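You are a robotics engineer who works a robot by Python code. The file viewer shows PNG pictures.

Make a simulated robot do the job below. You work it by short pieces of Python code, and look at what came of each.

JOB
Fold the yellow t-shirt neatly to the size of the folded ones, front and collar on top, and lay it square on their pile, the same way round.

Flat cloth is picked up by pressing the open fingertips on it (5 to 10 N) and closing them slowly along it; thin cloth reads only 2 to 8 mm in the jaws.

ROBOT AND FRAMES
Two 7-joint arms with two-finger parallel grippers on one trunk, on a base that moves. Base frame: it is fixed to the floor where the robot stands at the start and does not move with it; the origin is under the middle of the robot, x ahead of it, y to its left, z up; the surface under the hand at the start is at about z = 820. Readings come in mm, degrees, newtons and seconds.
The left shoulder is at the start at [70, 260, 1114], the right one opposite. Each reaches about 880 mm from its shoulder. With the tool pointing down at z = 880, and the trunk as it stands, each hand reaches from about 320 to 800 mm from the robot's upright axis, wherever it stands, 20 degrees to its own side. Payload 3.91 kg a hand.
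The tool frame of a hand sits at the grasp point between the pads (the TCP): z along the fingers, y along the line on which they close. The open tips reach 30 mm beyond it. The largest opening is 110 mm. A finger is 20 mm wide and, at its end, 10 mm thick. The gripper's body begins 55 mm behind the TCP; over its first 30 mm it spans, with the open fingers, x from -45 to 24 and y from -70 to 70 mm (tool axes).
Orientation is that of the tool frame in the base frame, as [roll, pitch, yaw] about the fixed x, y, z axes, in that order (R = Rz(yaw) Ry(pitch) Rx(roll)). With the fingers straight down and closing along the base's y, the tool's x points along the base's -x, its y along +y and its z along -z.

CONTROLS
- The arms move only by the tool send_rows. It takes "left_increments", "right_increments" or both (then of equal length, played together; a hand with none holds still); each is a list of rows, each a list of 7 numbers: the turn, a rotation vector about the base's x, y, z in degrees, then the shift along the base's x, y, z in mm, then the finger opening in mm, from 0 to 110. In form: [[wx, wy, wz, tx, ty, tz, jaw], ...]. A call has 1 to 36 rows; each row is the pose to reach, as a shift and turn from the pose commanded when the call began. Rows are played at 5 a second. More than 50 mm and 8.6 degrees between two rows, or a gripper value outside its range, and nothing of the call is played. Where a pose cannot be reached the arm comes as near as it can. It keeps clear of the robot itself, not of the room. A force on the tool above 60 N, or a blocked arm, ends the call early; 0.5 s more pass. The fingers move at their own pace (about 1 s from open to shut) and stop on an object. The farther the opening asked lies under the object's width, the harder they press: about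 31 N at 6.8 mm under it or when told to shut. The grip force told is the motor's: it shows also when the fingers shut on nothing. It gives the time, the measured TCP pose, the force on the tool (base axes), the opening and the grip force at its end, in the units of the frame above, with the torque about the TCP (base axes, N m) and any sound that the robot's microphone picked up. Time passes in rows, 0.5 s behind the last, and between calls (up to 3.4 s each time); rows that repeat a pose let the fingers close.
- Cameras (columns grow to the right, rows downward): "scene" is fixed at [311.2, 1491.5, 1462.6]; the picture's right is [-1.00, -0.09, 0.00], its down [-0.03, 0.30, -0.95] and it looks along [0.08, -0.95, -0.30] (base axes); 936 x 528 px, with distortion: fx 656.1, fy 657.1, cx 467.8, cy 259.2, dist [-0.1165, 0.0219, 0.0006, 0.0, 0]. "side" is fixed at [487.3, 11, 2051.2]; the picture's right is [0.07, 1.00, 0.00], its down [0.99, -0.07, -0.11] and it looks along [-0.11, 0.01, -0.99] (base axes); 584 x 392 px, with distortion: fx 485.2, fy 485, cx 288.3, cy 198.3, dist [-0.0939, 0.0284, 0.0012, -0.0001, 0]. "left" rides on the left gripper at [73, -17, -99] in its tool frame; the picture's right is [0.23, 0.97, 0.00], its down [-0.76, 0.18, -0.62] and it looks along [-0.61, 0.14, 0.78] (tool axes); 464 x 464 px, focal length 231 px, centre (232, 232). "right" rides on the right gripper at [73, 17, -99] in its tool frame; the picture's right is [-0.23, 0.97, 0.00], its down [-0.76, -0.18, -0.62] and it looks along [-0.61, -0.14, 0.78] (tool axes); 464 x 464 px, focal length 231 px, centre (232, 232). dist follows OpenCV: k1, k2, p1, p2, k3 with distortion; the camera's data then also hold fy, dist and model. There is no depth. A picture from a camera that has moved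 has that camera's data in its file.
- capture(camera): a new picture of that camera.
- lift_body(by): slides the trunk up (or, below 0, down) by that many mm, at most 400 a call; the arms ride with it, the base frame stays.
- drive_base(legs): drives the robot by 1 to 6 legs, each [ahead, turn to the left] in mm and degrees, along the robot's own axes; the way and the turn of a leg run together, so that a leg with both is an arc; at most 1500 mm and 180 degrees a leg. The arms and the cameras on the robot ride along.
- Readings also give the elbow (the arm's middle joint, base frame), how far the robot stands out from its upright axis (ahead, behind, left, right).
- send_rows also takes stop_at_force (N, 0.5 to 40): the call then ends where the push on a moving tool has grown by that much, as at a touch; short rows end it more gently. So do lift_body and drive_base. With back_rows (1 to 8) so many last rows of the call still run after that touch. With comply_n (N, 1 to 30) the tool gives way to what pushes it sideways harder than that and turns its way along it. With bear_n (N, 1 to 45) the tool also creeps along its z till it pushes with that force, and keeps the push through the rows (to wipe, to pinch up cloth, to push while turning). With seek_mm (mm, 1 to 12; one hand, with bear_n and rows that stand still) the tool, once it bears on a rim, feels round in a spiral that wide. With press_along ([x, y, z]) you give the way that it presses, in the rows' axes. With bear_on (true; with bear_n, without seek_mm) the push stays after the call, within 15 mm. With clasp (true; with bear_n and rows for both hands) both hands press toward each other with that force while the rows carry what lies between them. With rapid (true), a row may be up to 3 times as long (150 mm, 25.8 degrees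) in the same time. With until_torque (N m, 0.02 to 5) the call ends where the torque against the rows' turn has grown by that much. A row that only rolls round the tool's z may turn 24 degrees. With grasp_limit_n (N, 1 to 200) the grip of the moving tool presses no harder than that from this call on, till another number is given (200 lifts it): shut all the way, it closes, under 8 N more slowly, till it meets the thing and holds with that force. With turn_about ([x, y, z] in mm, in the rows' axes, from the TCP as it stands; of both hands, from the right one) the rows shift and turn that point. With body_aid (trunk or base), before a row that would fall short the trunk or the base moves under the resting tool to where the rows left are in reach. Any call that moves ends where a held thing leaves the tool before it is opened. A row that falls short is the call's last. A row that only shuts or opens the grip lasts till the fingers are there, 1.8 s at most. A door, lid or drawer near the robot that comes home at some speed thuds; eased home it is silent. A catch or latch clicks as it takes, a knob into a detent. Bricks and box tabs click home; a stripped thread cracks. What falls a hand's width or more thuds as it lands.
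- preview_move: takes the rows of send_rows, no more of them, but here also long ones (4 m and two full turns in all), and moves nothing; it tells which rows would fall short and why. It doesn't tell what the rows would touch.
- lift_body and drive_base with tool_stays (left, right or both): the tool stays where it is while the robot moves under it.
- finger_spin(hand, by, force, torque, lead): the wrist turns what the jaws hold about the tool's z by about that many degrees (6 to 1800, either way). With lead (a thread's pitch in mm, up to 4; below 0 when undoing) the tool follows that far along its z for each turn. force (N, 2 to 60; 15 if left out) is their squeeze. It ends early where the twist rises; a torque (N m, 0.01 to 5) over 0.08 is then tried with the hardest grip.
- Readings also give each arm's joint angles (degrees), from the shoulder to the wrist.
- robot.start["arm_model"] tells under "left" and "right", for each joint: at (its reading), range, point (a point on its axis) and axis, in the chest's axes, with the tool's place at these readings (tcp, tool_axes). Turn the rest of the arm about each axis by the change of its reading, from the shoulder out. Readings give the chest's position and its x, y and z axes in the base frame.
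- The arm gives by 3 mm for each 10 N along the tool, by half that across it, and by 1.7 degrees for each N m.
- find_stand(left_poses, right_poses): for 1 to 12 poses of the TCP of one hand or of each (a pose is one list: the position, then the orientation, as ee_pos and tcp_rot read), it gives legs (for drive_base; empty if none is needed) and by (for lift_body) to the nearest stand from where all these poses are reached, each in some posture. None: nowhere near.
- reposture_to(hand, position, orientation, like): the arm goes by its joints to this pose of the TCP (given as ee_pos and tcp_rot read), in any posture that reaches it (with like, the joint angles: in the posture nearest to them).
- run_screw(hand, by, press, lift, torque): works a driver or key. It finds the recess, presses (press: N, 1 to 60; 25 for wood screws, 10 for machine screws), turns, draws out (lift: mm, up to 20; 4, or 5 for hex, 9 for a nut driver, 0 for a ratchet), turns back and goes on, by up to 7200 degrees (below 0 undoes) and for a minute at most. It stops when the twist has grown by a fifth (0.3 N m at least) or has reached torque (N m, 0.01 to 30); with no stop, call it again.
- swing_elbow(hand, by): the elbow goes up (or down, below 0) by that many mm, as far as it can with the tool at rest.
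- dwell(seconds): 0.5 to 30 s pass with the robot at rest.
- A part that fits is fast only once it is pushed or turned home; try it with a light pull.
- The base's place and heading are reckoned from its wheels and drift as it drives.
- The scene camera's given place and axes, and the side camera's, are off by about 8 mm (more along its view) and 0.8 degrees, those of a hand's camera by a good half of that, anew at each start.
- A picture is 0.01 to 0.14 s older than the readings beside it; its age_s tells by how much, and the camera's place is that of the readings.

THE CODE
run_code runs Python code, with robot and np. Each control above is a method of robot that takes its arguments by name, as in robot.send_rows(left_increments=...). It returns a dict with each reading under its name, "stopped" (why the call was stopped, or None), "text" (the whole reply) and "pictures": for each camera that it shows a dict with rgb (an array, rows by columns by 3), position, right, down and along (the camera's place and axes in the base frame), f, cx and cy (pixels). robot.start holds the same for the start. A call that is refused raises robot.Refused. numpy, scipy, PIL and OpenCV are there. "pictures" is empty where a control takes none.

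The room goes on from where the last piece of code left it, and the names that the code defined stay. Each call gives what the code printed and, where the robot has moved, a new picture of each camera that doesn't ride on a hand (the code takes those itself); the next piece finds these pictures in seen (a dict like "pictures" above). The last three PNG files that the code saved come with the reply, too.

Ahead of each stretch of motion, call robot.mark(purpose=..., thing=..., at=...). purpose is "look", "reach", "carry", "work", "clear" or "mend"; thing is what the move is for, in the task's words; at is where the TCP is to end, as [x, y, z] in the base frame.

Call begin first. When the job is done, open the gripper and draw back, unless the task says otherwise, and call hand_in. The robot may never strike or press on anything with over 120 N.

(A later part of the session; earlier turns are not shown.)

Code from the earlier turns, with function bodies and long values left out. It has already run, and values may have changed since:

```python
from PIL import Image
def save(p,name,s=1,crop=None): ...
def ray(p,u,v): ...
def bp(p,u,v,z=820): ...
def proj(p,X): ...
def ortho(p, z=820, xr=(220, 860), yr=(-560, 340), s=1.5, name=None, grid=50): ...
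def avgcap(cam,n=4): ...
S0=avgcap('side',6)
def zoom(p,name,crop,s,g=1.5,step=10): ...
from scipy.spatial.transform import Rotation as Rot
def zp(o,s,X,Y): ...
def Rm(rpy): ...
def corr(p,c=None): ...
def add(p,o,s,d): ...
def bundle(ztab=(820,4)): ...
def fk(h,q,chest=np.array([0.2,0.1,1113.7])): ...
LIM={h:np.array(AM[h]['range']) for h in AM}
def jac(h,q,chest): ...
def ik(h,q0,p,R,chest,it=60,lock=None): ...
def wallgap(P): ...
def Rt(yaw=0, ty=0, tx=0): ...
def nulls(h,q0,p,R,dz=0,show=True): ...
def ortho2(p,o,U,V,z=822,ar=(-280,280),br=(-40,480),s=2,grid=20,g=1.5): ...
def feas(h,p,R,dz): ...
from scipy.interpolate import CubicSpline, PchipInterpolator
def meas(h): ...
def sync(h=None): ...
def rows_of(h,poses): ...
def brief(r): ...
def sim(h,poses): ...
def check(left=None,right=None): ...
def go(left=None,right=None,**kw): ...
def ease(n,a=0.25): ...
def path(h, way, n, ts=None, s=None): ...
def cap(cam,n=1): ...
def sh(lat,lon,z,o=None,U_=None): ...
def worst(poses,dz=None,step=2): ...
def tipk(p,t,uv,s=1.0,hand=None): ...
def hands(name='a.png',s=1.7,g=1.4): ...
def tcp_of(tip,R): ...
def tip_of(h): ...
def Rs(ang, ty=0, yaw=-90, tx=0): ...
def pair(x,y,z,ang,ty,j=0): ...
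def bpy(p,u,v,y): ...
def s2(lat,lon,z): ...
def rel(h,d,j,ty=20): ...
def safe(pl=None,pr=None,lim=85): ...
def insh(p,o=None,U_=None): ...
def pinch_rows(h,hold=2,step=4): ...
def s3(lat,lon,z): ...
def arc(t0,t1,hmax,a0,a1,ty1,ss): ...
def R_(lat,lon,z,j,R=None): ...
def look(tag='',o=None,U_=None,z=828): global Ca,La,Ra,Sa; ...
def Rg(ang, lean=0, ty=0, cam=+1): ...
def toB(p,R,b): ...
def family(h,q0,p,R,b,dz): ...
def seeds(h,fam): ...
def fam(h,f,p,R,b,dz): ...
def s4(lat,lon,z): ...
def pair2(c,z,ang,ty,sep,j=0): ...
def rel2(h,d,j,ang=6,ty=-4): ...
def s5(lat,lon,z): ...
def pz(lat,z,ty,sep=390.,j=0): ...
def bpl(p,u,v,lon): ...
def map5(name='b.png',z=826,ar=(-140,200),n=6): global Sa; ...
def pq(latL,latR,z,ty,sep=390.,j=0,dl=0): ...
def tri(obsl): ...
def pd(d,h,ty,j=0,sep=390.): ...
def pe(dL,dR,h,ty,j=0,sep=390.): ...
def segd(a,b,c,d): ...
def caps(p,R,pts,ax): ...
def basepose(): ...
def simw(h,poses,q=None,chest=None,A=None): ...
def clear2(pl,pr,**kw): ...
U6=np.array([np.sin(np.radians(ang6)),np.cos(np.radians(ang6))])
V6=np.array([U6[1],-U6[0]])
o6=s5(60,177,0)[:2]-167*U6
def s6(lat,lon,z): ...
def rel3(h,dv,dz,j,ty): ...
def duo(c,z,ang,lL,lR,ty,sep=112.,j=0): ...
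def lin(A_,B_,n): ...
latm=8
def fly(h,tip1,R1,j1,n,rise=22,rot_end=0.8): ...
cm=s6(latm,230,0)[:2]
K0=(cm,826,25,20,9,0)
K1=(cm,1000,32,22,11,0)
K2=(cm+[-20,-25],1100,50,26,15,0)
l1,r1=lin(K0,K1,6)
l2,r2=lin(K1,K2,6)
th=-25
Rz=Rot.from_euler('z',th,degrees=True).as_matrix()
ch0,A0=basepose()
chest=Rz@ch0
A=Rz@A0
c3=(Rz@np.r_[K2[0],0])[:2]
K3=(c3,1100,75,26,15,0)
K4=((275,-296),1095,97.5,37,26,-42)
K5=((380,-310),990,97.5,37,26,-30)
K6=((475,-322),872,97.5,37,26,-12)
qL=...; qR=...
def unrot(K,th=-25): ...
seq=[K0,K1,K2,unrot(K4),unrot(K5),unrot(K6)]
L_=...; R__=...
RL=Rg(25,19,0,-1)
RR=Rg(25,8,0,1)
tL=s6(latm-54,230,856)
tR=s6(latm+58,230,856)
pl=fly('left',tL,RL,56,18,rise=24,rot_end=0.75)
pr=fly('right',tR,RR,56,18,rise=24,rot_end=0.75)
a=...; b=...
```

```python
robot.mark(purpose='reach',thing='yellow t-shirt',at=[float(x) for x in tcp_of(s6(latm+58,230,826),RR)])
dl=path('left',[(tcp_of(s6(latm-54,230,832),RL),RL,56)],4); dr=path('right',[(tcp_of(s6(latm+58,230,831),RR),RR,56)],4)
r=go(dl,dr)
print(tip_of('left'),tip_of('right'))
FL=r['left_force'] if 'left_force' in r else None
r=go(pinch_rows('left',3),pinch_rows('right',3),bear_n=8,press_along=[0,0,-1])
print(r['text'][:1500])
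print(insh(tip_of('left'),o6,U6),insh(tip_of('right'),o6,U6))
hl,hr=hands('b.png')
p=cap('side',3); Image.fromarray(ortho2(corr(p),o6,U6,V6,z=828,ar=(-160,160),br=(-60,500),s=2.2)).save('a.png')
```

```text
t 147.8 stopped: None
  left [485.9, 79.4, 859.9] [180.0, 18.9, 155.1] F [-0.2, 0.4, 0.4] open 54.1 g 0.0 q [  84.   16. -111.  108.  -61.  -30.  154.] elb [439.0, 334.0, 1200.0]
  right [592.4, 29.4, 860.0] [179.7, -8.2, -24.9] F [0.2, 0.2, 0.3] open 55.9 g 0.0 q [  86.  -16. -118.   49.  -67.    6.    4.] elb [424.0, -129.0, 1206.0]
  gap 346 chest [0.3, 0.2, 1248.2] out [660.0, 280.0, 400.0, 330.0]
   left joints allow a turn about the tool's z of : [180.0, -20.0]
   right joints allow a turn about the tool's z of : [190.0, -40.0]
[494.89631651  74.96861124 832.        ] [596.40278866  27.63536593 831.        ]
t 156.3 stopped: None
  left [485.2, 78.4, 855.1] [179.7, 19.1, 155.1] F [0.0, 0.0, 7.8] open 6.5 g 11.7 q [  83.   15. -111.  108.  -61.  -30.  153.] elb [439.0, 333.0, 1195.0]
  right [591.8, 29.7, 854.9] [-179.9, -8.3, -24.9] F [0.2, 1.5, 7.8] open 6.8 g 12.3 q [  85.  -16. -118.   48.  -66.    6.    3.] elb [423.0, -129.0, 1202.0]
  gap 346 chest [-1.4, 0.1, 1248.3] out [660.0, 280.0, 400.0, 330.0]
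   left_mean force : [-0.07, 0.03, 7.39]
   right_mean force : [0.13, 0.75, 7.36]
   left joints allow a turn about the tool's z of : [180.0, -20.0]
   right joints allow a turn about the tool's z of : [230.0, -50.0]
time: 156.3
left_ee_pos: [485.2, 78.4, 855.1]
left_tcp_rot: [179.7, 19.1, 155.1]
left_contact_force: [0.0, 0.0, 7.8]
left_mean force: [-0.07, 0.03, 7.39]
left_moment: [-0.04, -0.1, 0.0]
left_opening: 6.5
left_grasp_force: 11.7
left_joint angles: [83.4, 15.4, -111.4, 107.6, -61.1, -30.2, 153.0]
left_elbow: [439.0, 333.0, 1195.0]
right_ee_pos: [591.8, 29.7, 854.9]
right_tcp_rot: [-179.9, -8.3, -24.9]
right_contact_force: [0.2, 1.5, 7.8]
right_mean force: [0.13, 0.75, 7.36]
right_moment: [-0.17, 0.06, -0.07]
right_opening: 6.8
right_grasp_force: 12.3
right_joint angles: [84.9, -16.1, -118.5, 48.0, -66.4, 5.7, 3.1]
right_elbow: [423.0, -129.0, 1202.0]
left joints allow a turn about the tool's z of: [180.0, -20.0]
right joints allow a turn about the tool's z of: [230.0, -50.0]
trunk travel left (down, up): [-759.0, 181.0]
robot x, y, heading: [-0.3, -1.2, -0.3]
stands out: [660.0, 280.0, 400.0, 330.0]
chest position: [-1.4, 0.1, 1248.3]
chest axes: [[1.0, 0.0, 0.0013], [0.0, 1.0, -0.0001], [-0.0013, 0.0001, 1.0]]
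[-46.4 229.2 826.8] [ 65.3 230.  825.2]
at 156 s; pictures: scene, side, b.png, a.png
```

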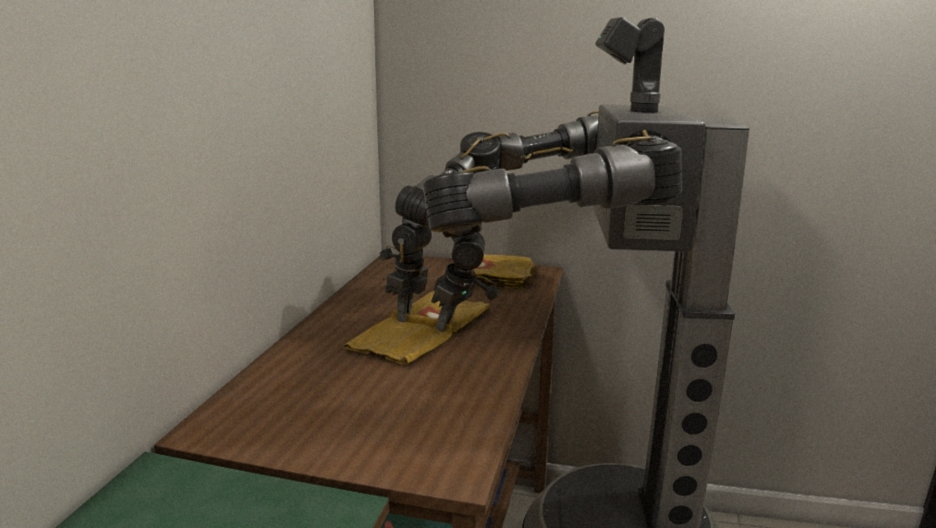

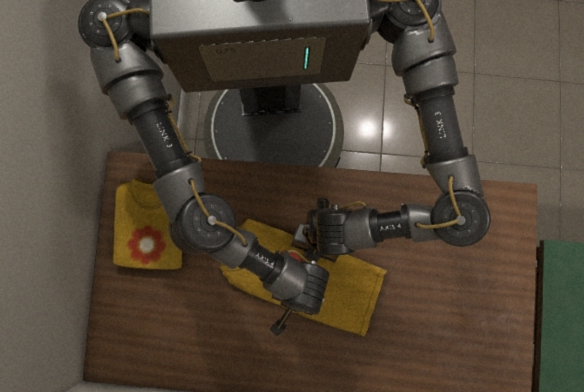

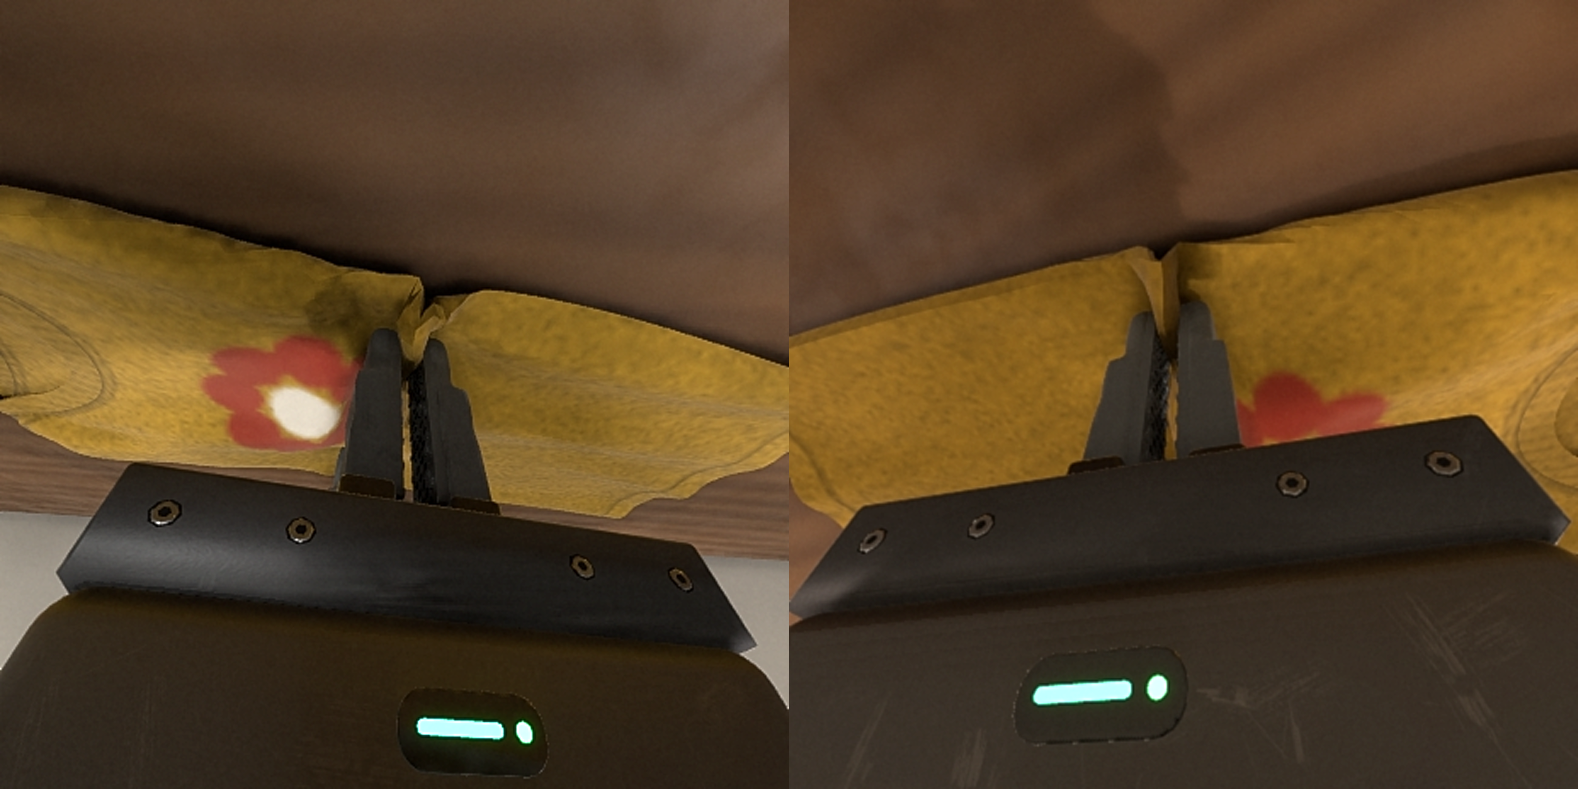

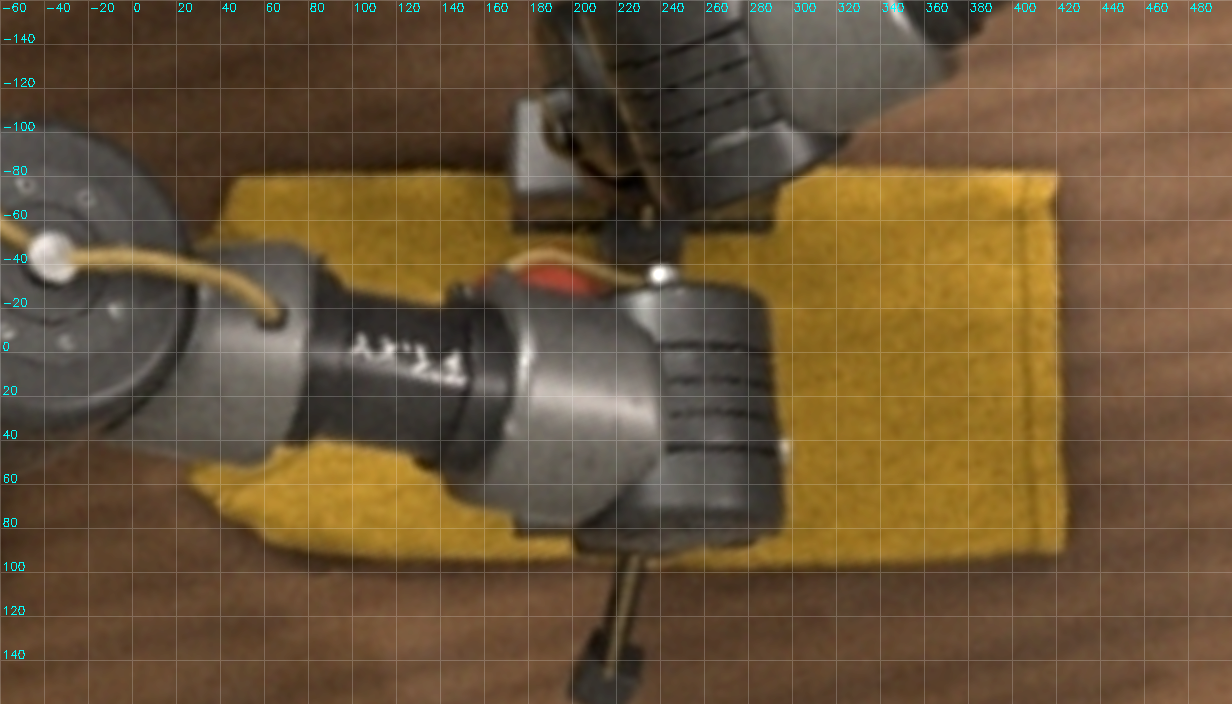

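```python
hl=cap('left',4); hr=cap('right',4)
zoom(hl,'a.png',(190,140,310,260),8,1.6); zoom(hr,'b.png',(160,120,280,240),8,1.6)
q=cap('scene',4); zoom(q,'c.png',(330,270,510,380),6,1.6)
```

```text
at 156 s; pictures: a.png, b.png, c.png
```

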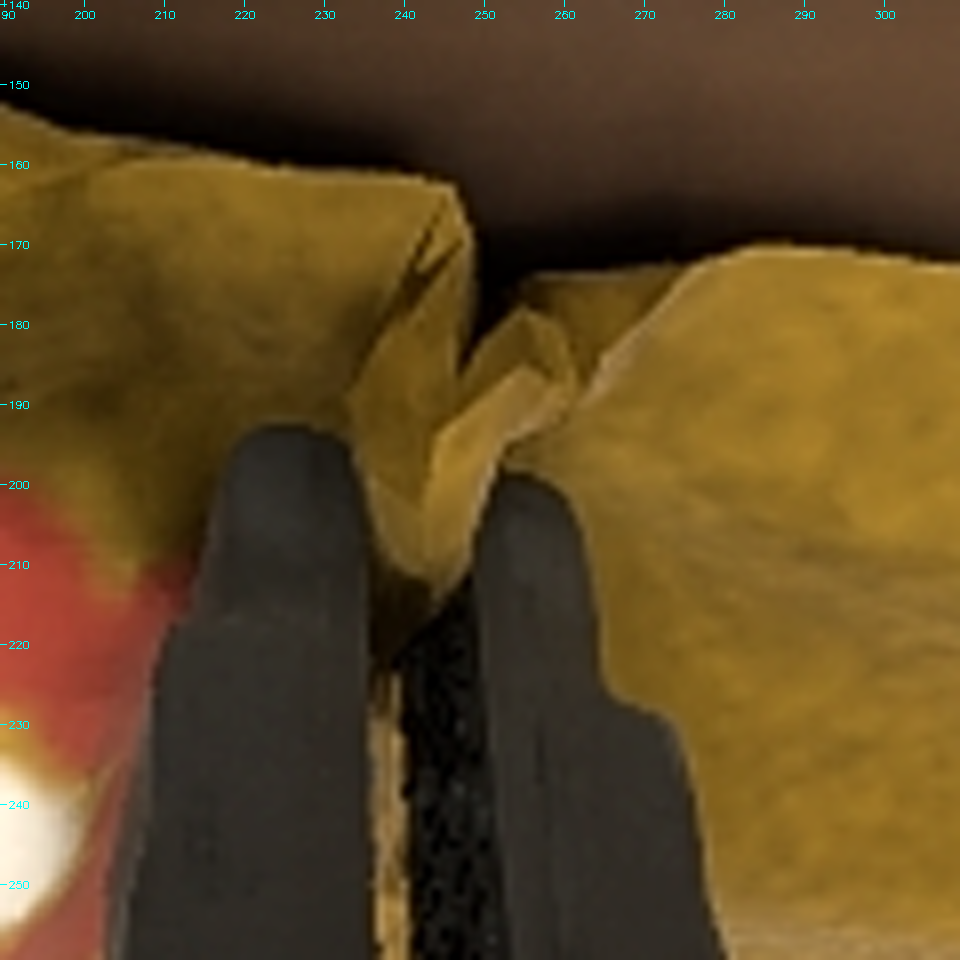

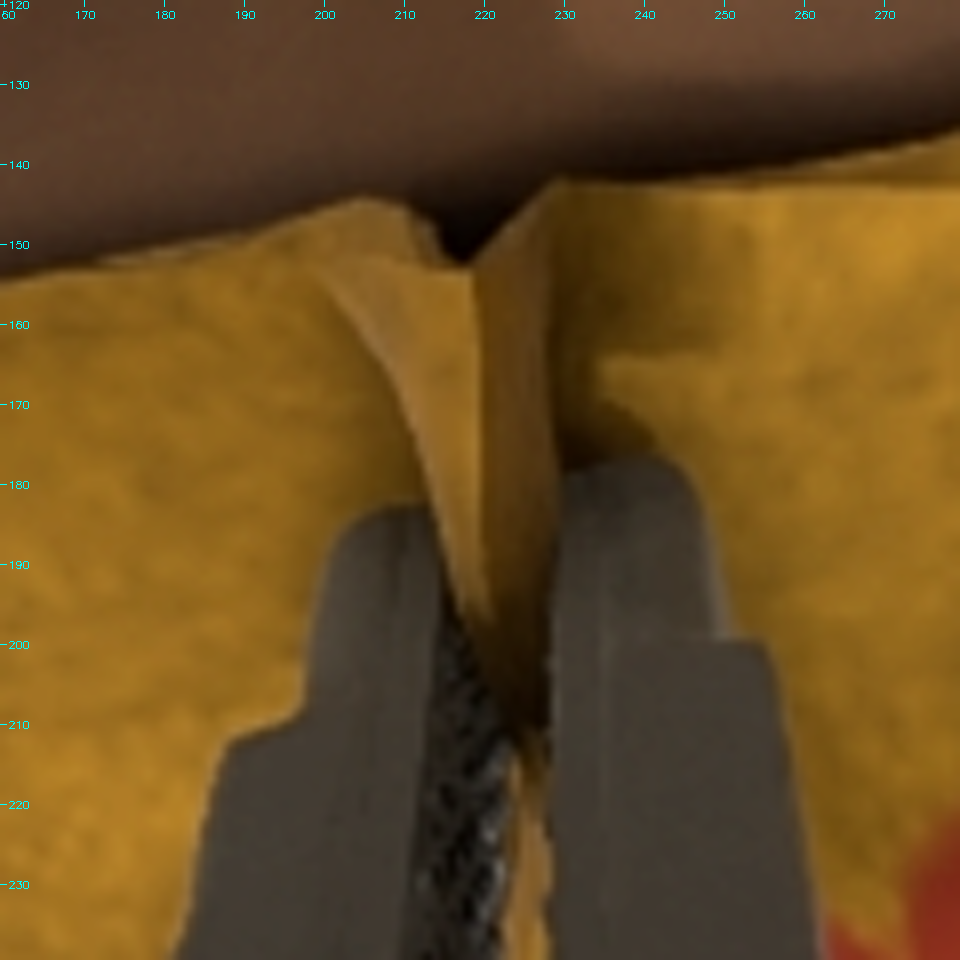

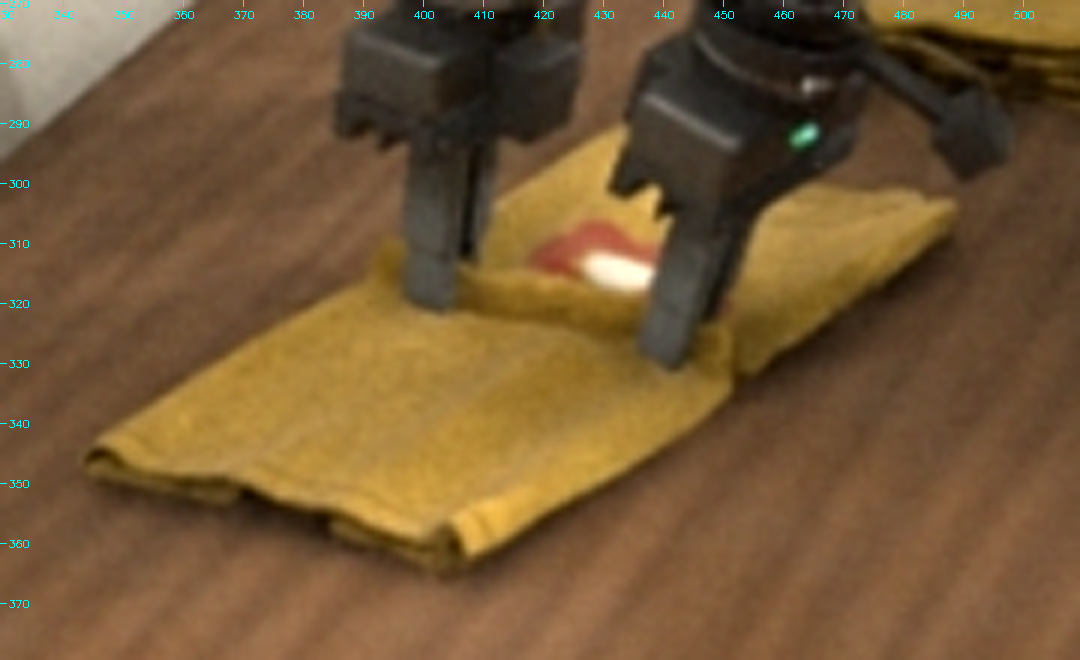

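```python
def duopath(Ks,n,ts=None,s=None,sep=None,j=0):
    X=np.array([[*K[0],*K[1:]] for K in Ks],float)
    if ts is None:
        d=np.r_[0,np.cumsum(np.linalg.norm(np.diff(X[:,:3],axis=0),axis=1)+1.5*np.abs(np.diff(X[:,3]))+1e-3)]; ts=d/d[-1]
    f=PchipInterpolator(ts,X); s=ease(n) if s is None else s
    L_=[];R_=[]
    for t in np.clip(s,0,1):
        x=f(t); a,b=duo(x[:2],*x[2:7],sep=(x[7] if len(x)>7 else 112),j=j); L_.append(a); R_.append(b)
    return L_,R_
tl,tr=tip_of('left'),tip_of('right'); cm=((tl+tr)/2)[:2]; print(cm,np.linalg.norm(tl-tr))
K0=(cm,827,25,19,8.2,0,111.7); K1=(cm,990,27,19,8.2,0,111.5); K2=(cm+[-20,-25],1100,50,23,12,0,111)
pl,pr=duopath([K0,K1,K2],20)
clear2(pl,pr)
if safe(pl,pr):
    robot.mark(purpose='work',thing='yellow t-shirt',at=[float(x) for x in pr[-1][0]])
    r=go(pl,pr)
    hl,hr=hands('b.png')
    q=cap('scene',4); zoom(q,'c.png',(330,150,560,380),4,1.6)
```

```text
[544.96010356  51.16677103] 111.72183146017436
arm-arm (9, 2, 'j5', 'j5') wall (114, 0, 'upper') ik 0 0 
 qL [112.  25. -93. 121. -69.   3. 139.] qR [ 118.   -8. -109.   74.  -84.   24.   37.]
left rows 20 max step 19.9 deg 3.8 ik err 0.1 end q [112.  25. -93. 121. -69.   3. 139.] min gap elbow 807
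right rows 20 max step 19.9 deg 3.8 ik err 0.1 end q [ 118.   -8. -109.   74.  -84.   24.   37.] min gap elbow 296
every row is in reach
worst gap 296
t 160.7 stopped: None
  left [482.5, 78.9, 1123.4] [-179.7, 22.5, 130.0] F [-0.7, 0.2, -0.6] open 6.2 g 10.9 q [114.  25. -98. 121. -65.   4. 140.] elb [397.0, 391.0, 1393.0]
  right [556.7, -11.8, 1124.8] [179.6, -12.0, -50.0] F [0.0, 0.2, -0.3] open 6.5 g 11.2 q [ 124.  -10. -121.   78.  -71.   32.   44.] elb [385.0, -167.0, 1440.0]
  gap 303 chest [-0.1, 0.4, 1249.8] out [610.0, 280.0, 460.0, 330.0]
   left joints allow a turn about the tool's z of : [170.0, -30.0]
   right joints allow a turn about the tool's z of : [130.0, -120.0]
at 162 s; pictures: scene, side, b.png, c.png
```

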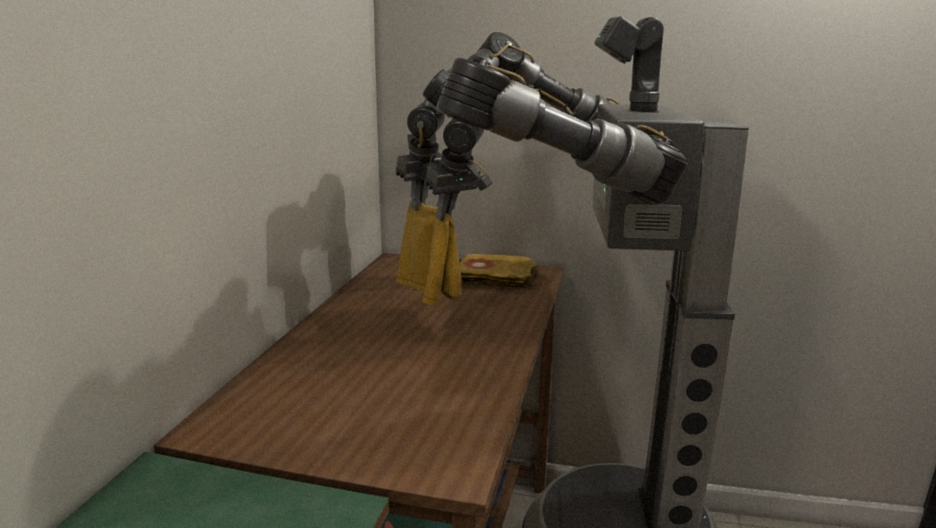

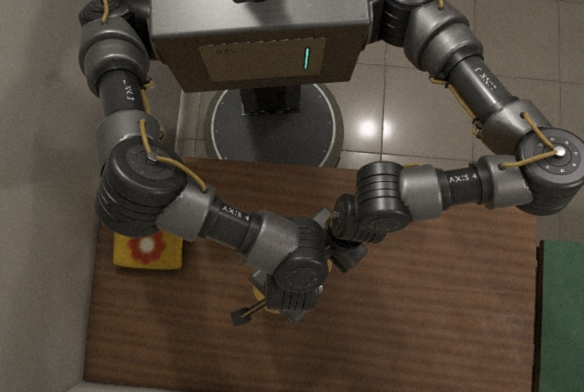

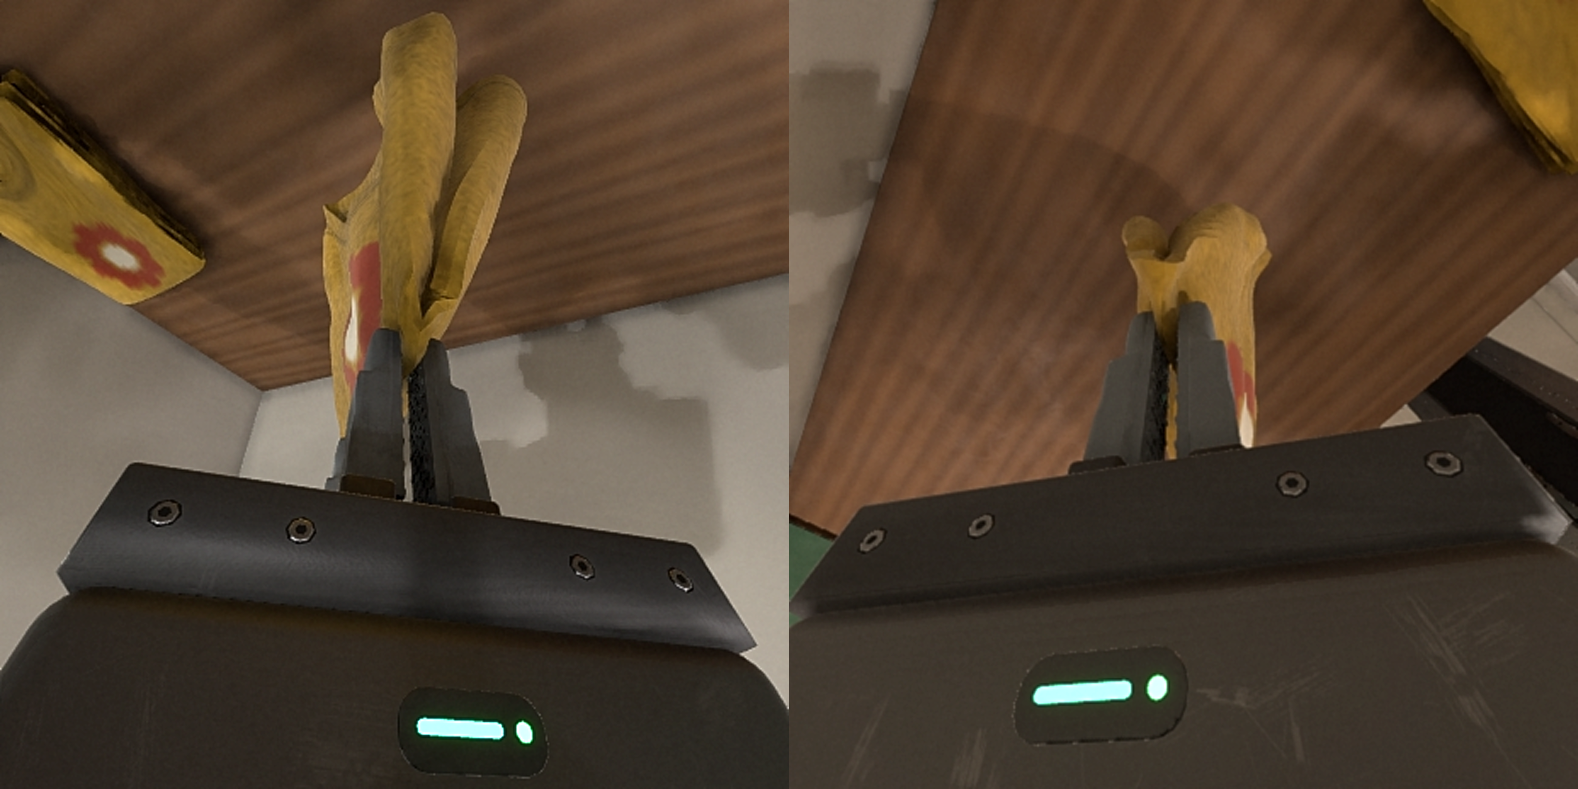

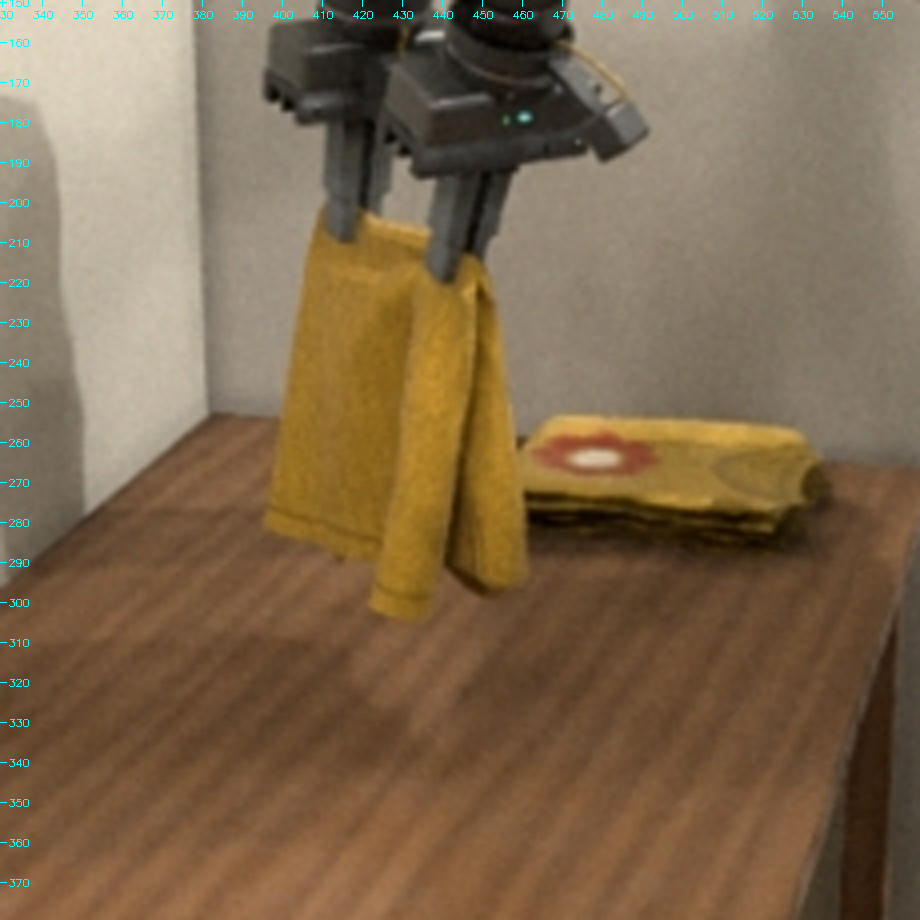

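```python
hl=cap('left',4); hr=cap('right',4); q=cap('scene',6); sd=cap('side',4)
zoom(hl,'a.png',(160,0,340,280),4,1.6); zoom(hr,'b.png',(170,100,310,280),6,1.6); zoom(q,'c.png',(385,195,475,315),9,1.7)
```

```text
at 162 s; pictures: a.png, b.png, c.png
```

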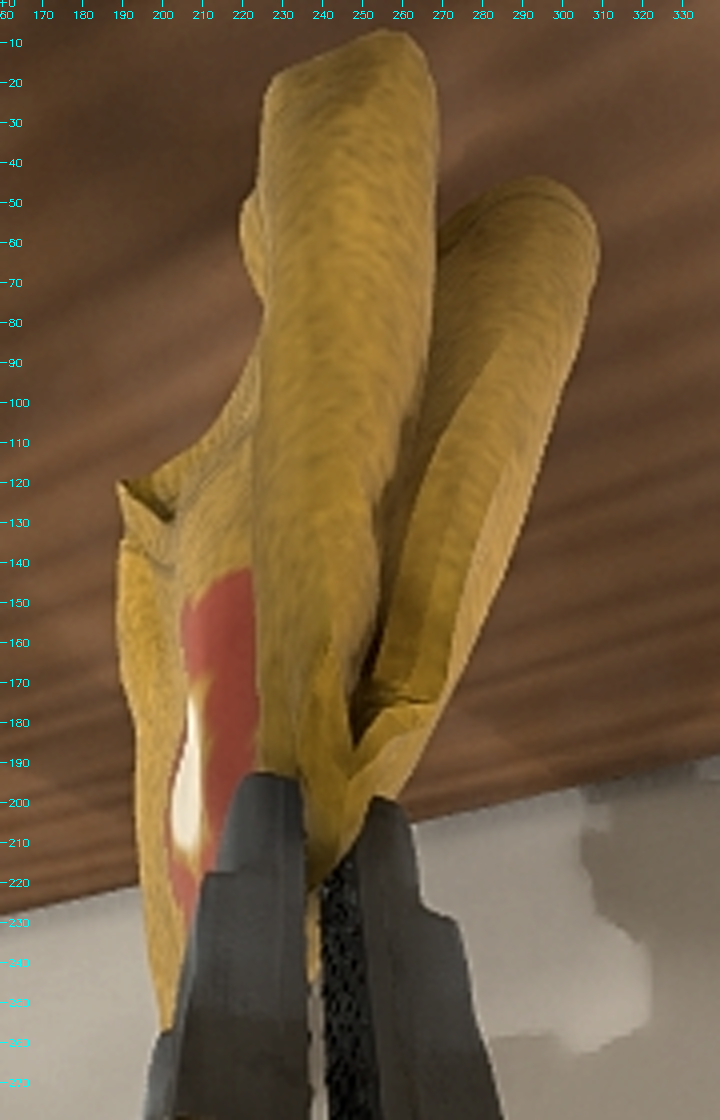

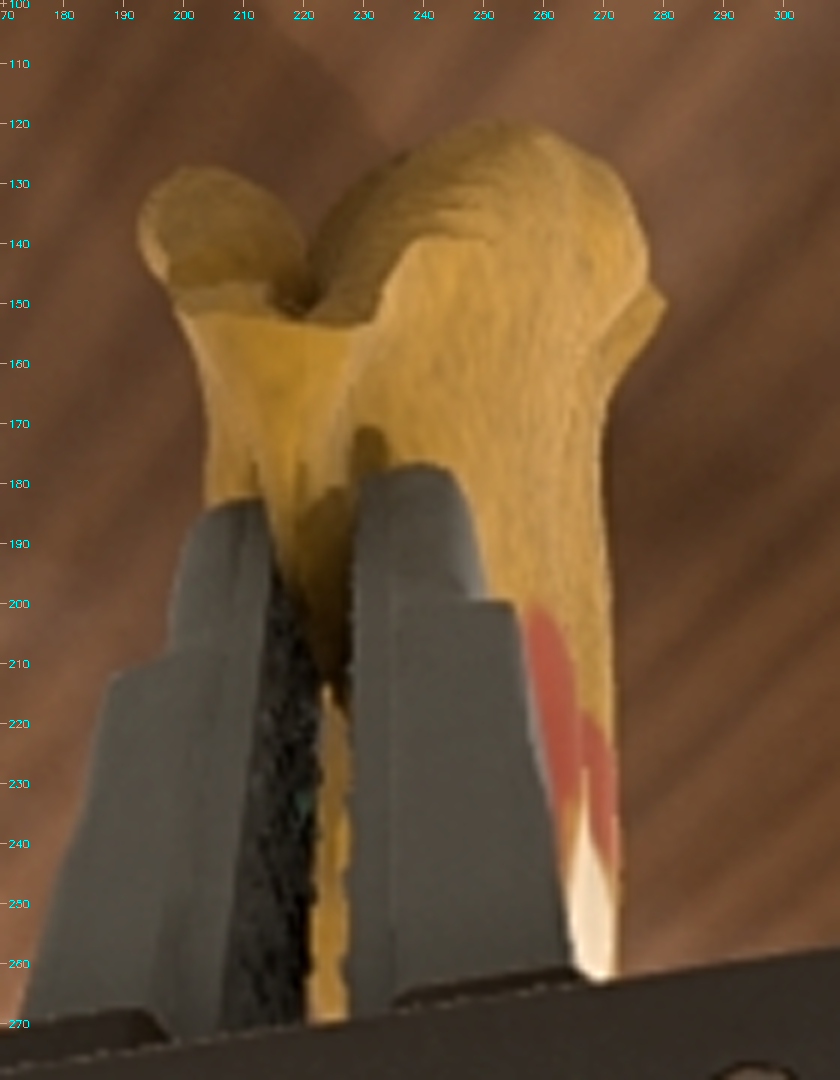

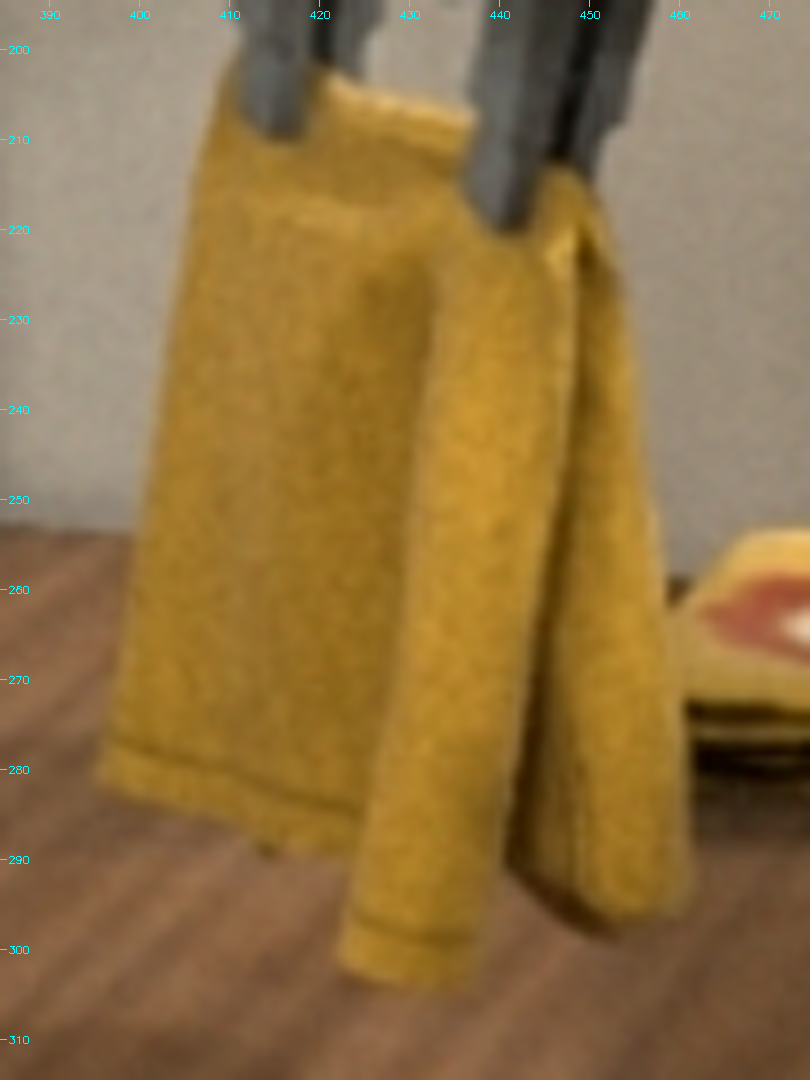

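```python
cl,cr,cq,cs=corr(hl),corr(hr),corr(q),corr(sd)
tl,tr=meas('left')[0]+30*meas('left')[1][:,2],meas('right')[0]+30*meas('right')[1][:,2]; oc=((tl+tr)/2)[:2]; Uh=np.array([np.sin(np.radians(50)),np.cos(np.radians(50))])
print(tl,tr)
for nm,obs in dict(collar_far=[(cl,(189,119.5)),(cr,(280.5,150))],collar_near=[(cl,(220,55)),(cq,(414,290))],hem_near=[(cl,(305,52)),(cq,(430,304))],hem_far=[(cr,(197,131)),(cq,(396,281))],sh_near=[(cl,(256,8)),(cq,(459,296))],sh_near2=[(cl,(228,19)),(cq,(461,292))],flower=[(cl,(206,193)),(cr,(268,250))],tipL=[(cl,(257,199)),(cq,(440,220))]).items():
    x,e=tri(obs); print(nm,insh(x,oc,Uh),e)
# pile
im1=ortho(corr(dict(S0,cam='side')) if 'cam' not in S0 else corr(S0),856,(230,560),(-470,-170),3,'a.png',20)
im2=ortho(cl,856,(230,560),(-470,-170),3,'b.png',20)
im3=ortho(cs,856,(230,560),(-470,-170),3,'c.png',20)
```

```text
[ 489.75909448   70.00457667 1095.68399395] [ 560.54875539  -16.71259545 1095.45628708]
collar_far [ 41.9 -63.4 893.3] [0.6, 0.6]
collar_near [-17.8   3.8 898.3] [48.1, 48.1]
hem_near [-76.   50.3 903. ] [0.2, 0.2]
hem_far [ 91.3  44.1 907. ] [1.2, 1.2]
sh_near [-101.6  -10.   917.8] [1.5, 1.5]
sh_near2 [-86.4 -29.7 917.8] [1.7, 1.7]
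flower [ -13.9  -21.  1056.6] [0.2, 0.2]
tipL [ -62.4   12.2 1090.6] [0.6, 0.6]
at 162 s; pictures: a.png, b.png, c.png
```

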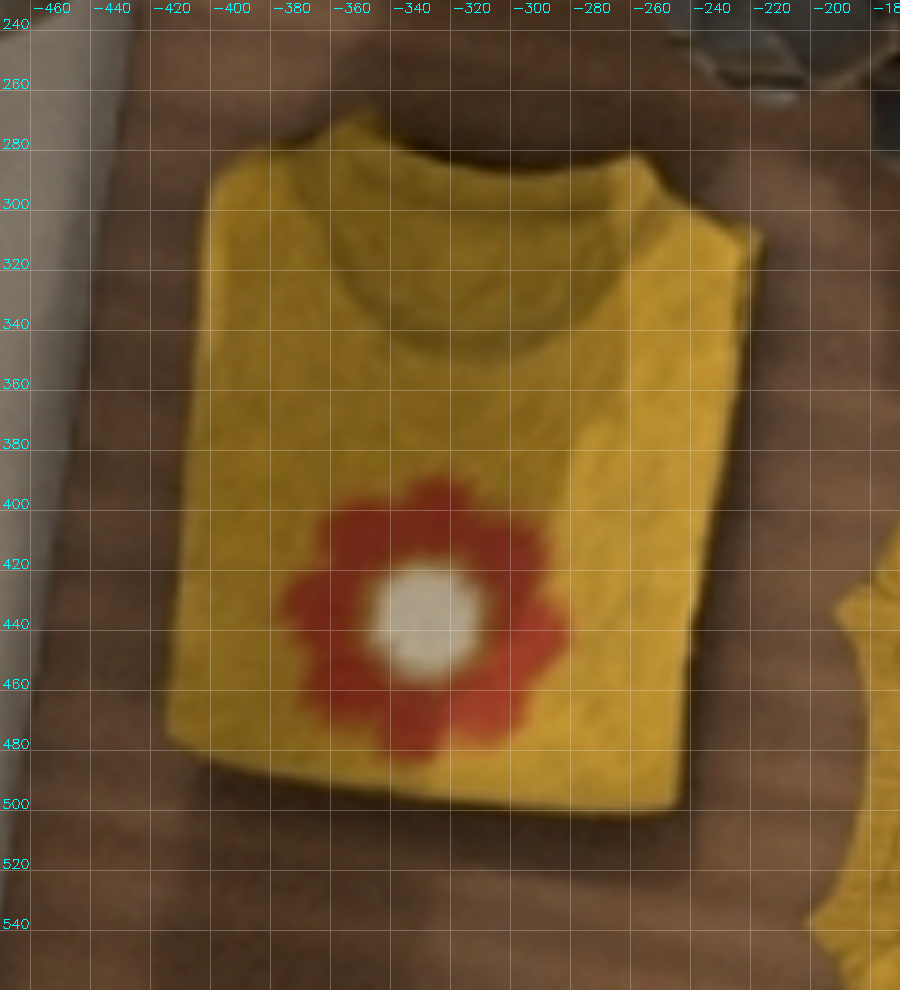

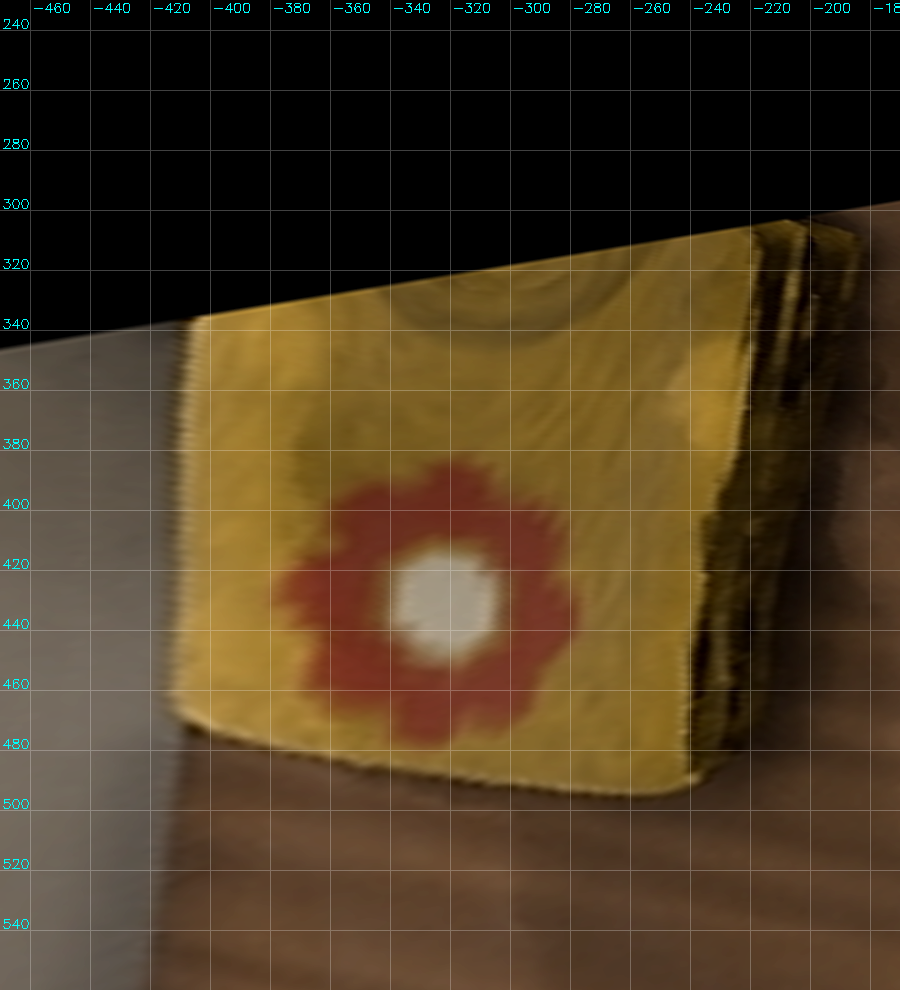

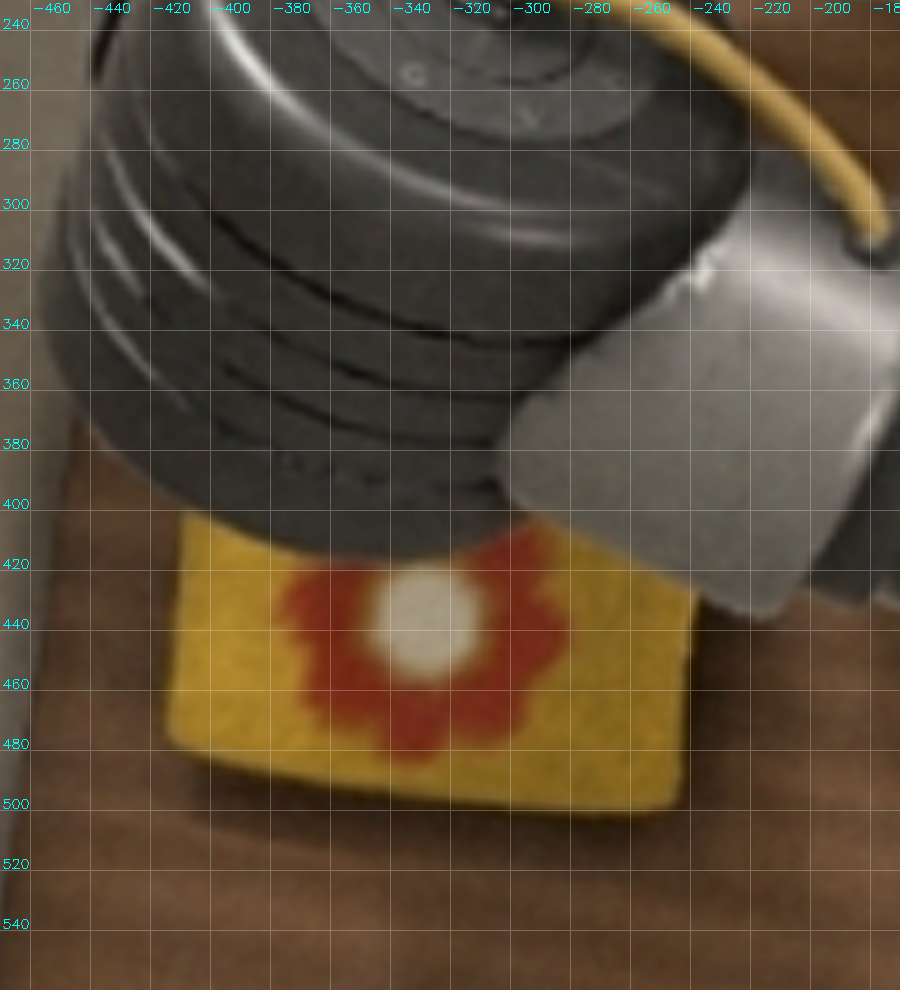

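```python
sync()
angP=97.5; WP=np.array([np.sin(np.radians(angP)),np.cos(np.radians(angP))]); VP=np.array([WP[1],-WP[0]])
oP=np.array([274.5,-303.])
for nm,pt in dict(tipL=(281,-258),tipR=(268,-348),shL=(307,-217),shR=(290,-399),fl=(436.5,-328.5),cL=(499,-244),cR=(476,-414),fm=(495,-330),neck=(288,-300)).items(): print(nm,insh((*pt,0),oP,WP))
def famr(K,th,dz,h='right'):
    a,b=duo(*K); p,R,_=b if h=='right' else a
    o=fam(h,'up',p,R,(0,0,th),dz)
    if not o: return None
    g=[wallgap(pt[3]) for _,pt in o]; return round(min(g)),round(max(g)),len(g)
import time; t0=time.time()
for th in(-20,-25):
  for lean in(18,22,26):
    print(th,lean,[(ty,famr((oP+200*WP+5*VP,875,angP,lean+11,lean,ty),th,136)) for ty in(-12,-22,-32,-42,-52)])
print(time.time()-t0)
```

```text
tipL [-45.5   0.6   0. ]
tipR [45.5 -0.6  0. ]
shL [-89.5  21.    0. ]
shR [93.2 27.9  0. ]
fl [  4.1 163.9   0. ]
cL [-87.8 214.9   0. ]
cR [ 83.7 214.3   0. ]
fm [ -2.  222.1   0. ]
neck [-4.7 13.   0. ]
-20 18 [(-12, (73, 105, 9)), (-22, (147, 148, 3)), (-32, None), (-42, None), (-52, None)]
-20 22 [(-12, (91, 121, 8)), (-22, (162, 162, 1)), (-32, None), (-42, None), (-52, None)]
-20 26 [(-12, (111, 138, 7)), (-22, None), (-32, None), (-42, None), (-52, None)]
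-25 18 [(-12, (100, 123, 9)), (-22, None), (-32, None), (-42, None), (-52, None)]
-25 22 [(-12, (118, 135, 7)), (-22, None), (-32, None), (-42, None), (-52, None)]
-25 26 [(-12, (137, 151, 6)), (-22, None), (-32, None), (-42, None), (-52, None)]
6.891818523406982
at 162 s; pictures: none, as the robot has not moved
```

```python
def famq(K,b,dz,h='right'):
    a,c=duo(*K); p,R,_=c if h=='right' else a
    o=fam(h,'up',p,R,b,dz)
    if not o: return None
    g=[wallgap(pt[3]) for _,pt in o]; return (round(min(g)),len(g)) if h=='right' else len(g)
t0=time.time()
for th in(0,-10,-18):
  for dz in(60,136,220):
    lean=18
    print(th,dz,[(ty,famq((oP+200*WP,875,angP,lean+11,lean,ty),(0,0,th),dz),famq((oP+200*WP,875,angP,lean+11,lean,ty),(0,0,th),dz,'left')) for ty in(-20,-28,-36,-44)])
print(time.time()-t0)
a,c=duo(oP+200*WP,875,angP,29,18,-22)
for qq,pt in fam('right','up',c[0],c[1],(0,0,-20),136): print(np.round(qq),np.round(pt[3]))
```

```text
0 60 [(-20, (45, 6), None), (-28, (81, 4), None), (-36, None, None), (-44, None, None)]
0 136 [(-20, (49, 7), None), (-28, (84, 5), None), (-36, (132, 1), None), (-44, None, None)]
0 220 [(-20, (58, 9), None), (-28, (101, 7), None), (-36, (164, 1), None), (-44, None, None)]
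-10 60 [(-20, (75, 6), 33), (-28, (123, 2), 24), (-36, None, 18), (-44, None, 7)]
-10 136 [(-20, (77, 7), 24), (-28, (128, 3), 15), (-36, None, 30), (-44, None, None)]
-10 220 [(-20, (96, 9), 9), (-28, (165, 2), None), (-36, None, None), (-44, None, None)]
-18 60 [(-20, (112, 5), 30), (-28, None, 31), (-36, None, 36), (-44, None, 2)]
-18 136 [(-20, (118, 6), 33), (-28, None, 38), (-36, None, 27), (-44, None, 24)]
-18 220 [(-20, (153, 6), 57), (-28, None, 22), (-36, None, 13), (-44, None, None)]
13.361345291137695
[  92.  -10. -147.   47.  -79.   41.   33.] [ 353. -316. 1237.]
[  91.  -10. -144.   45.  -82.   39.   31.] [ 353. -317. 1231.]
[  90.  -10. -142.   43.  -84.   37.   29.] [ 353. -317. 1226.]
at 162 s; pictures: none, as the robot has not moved
```

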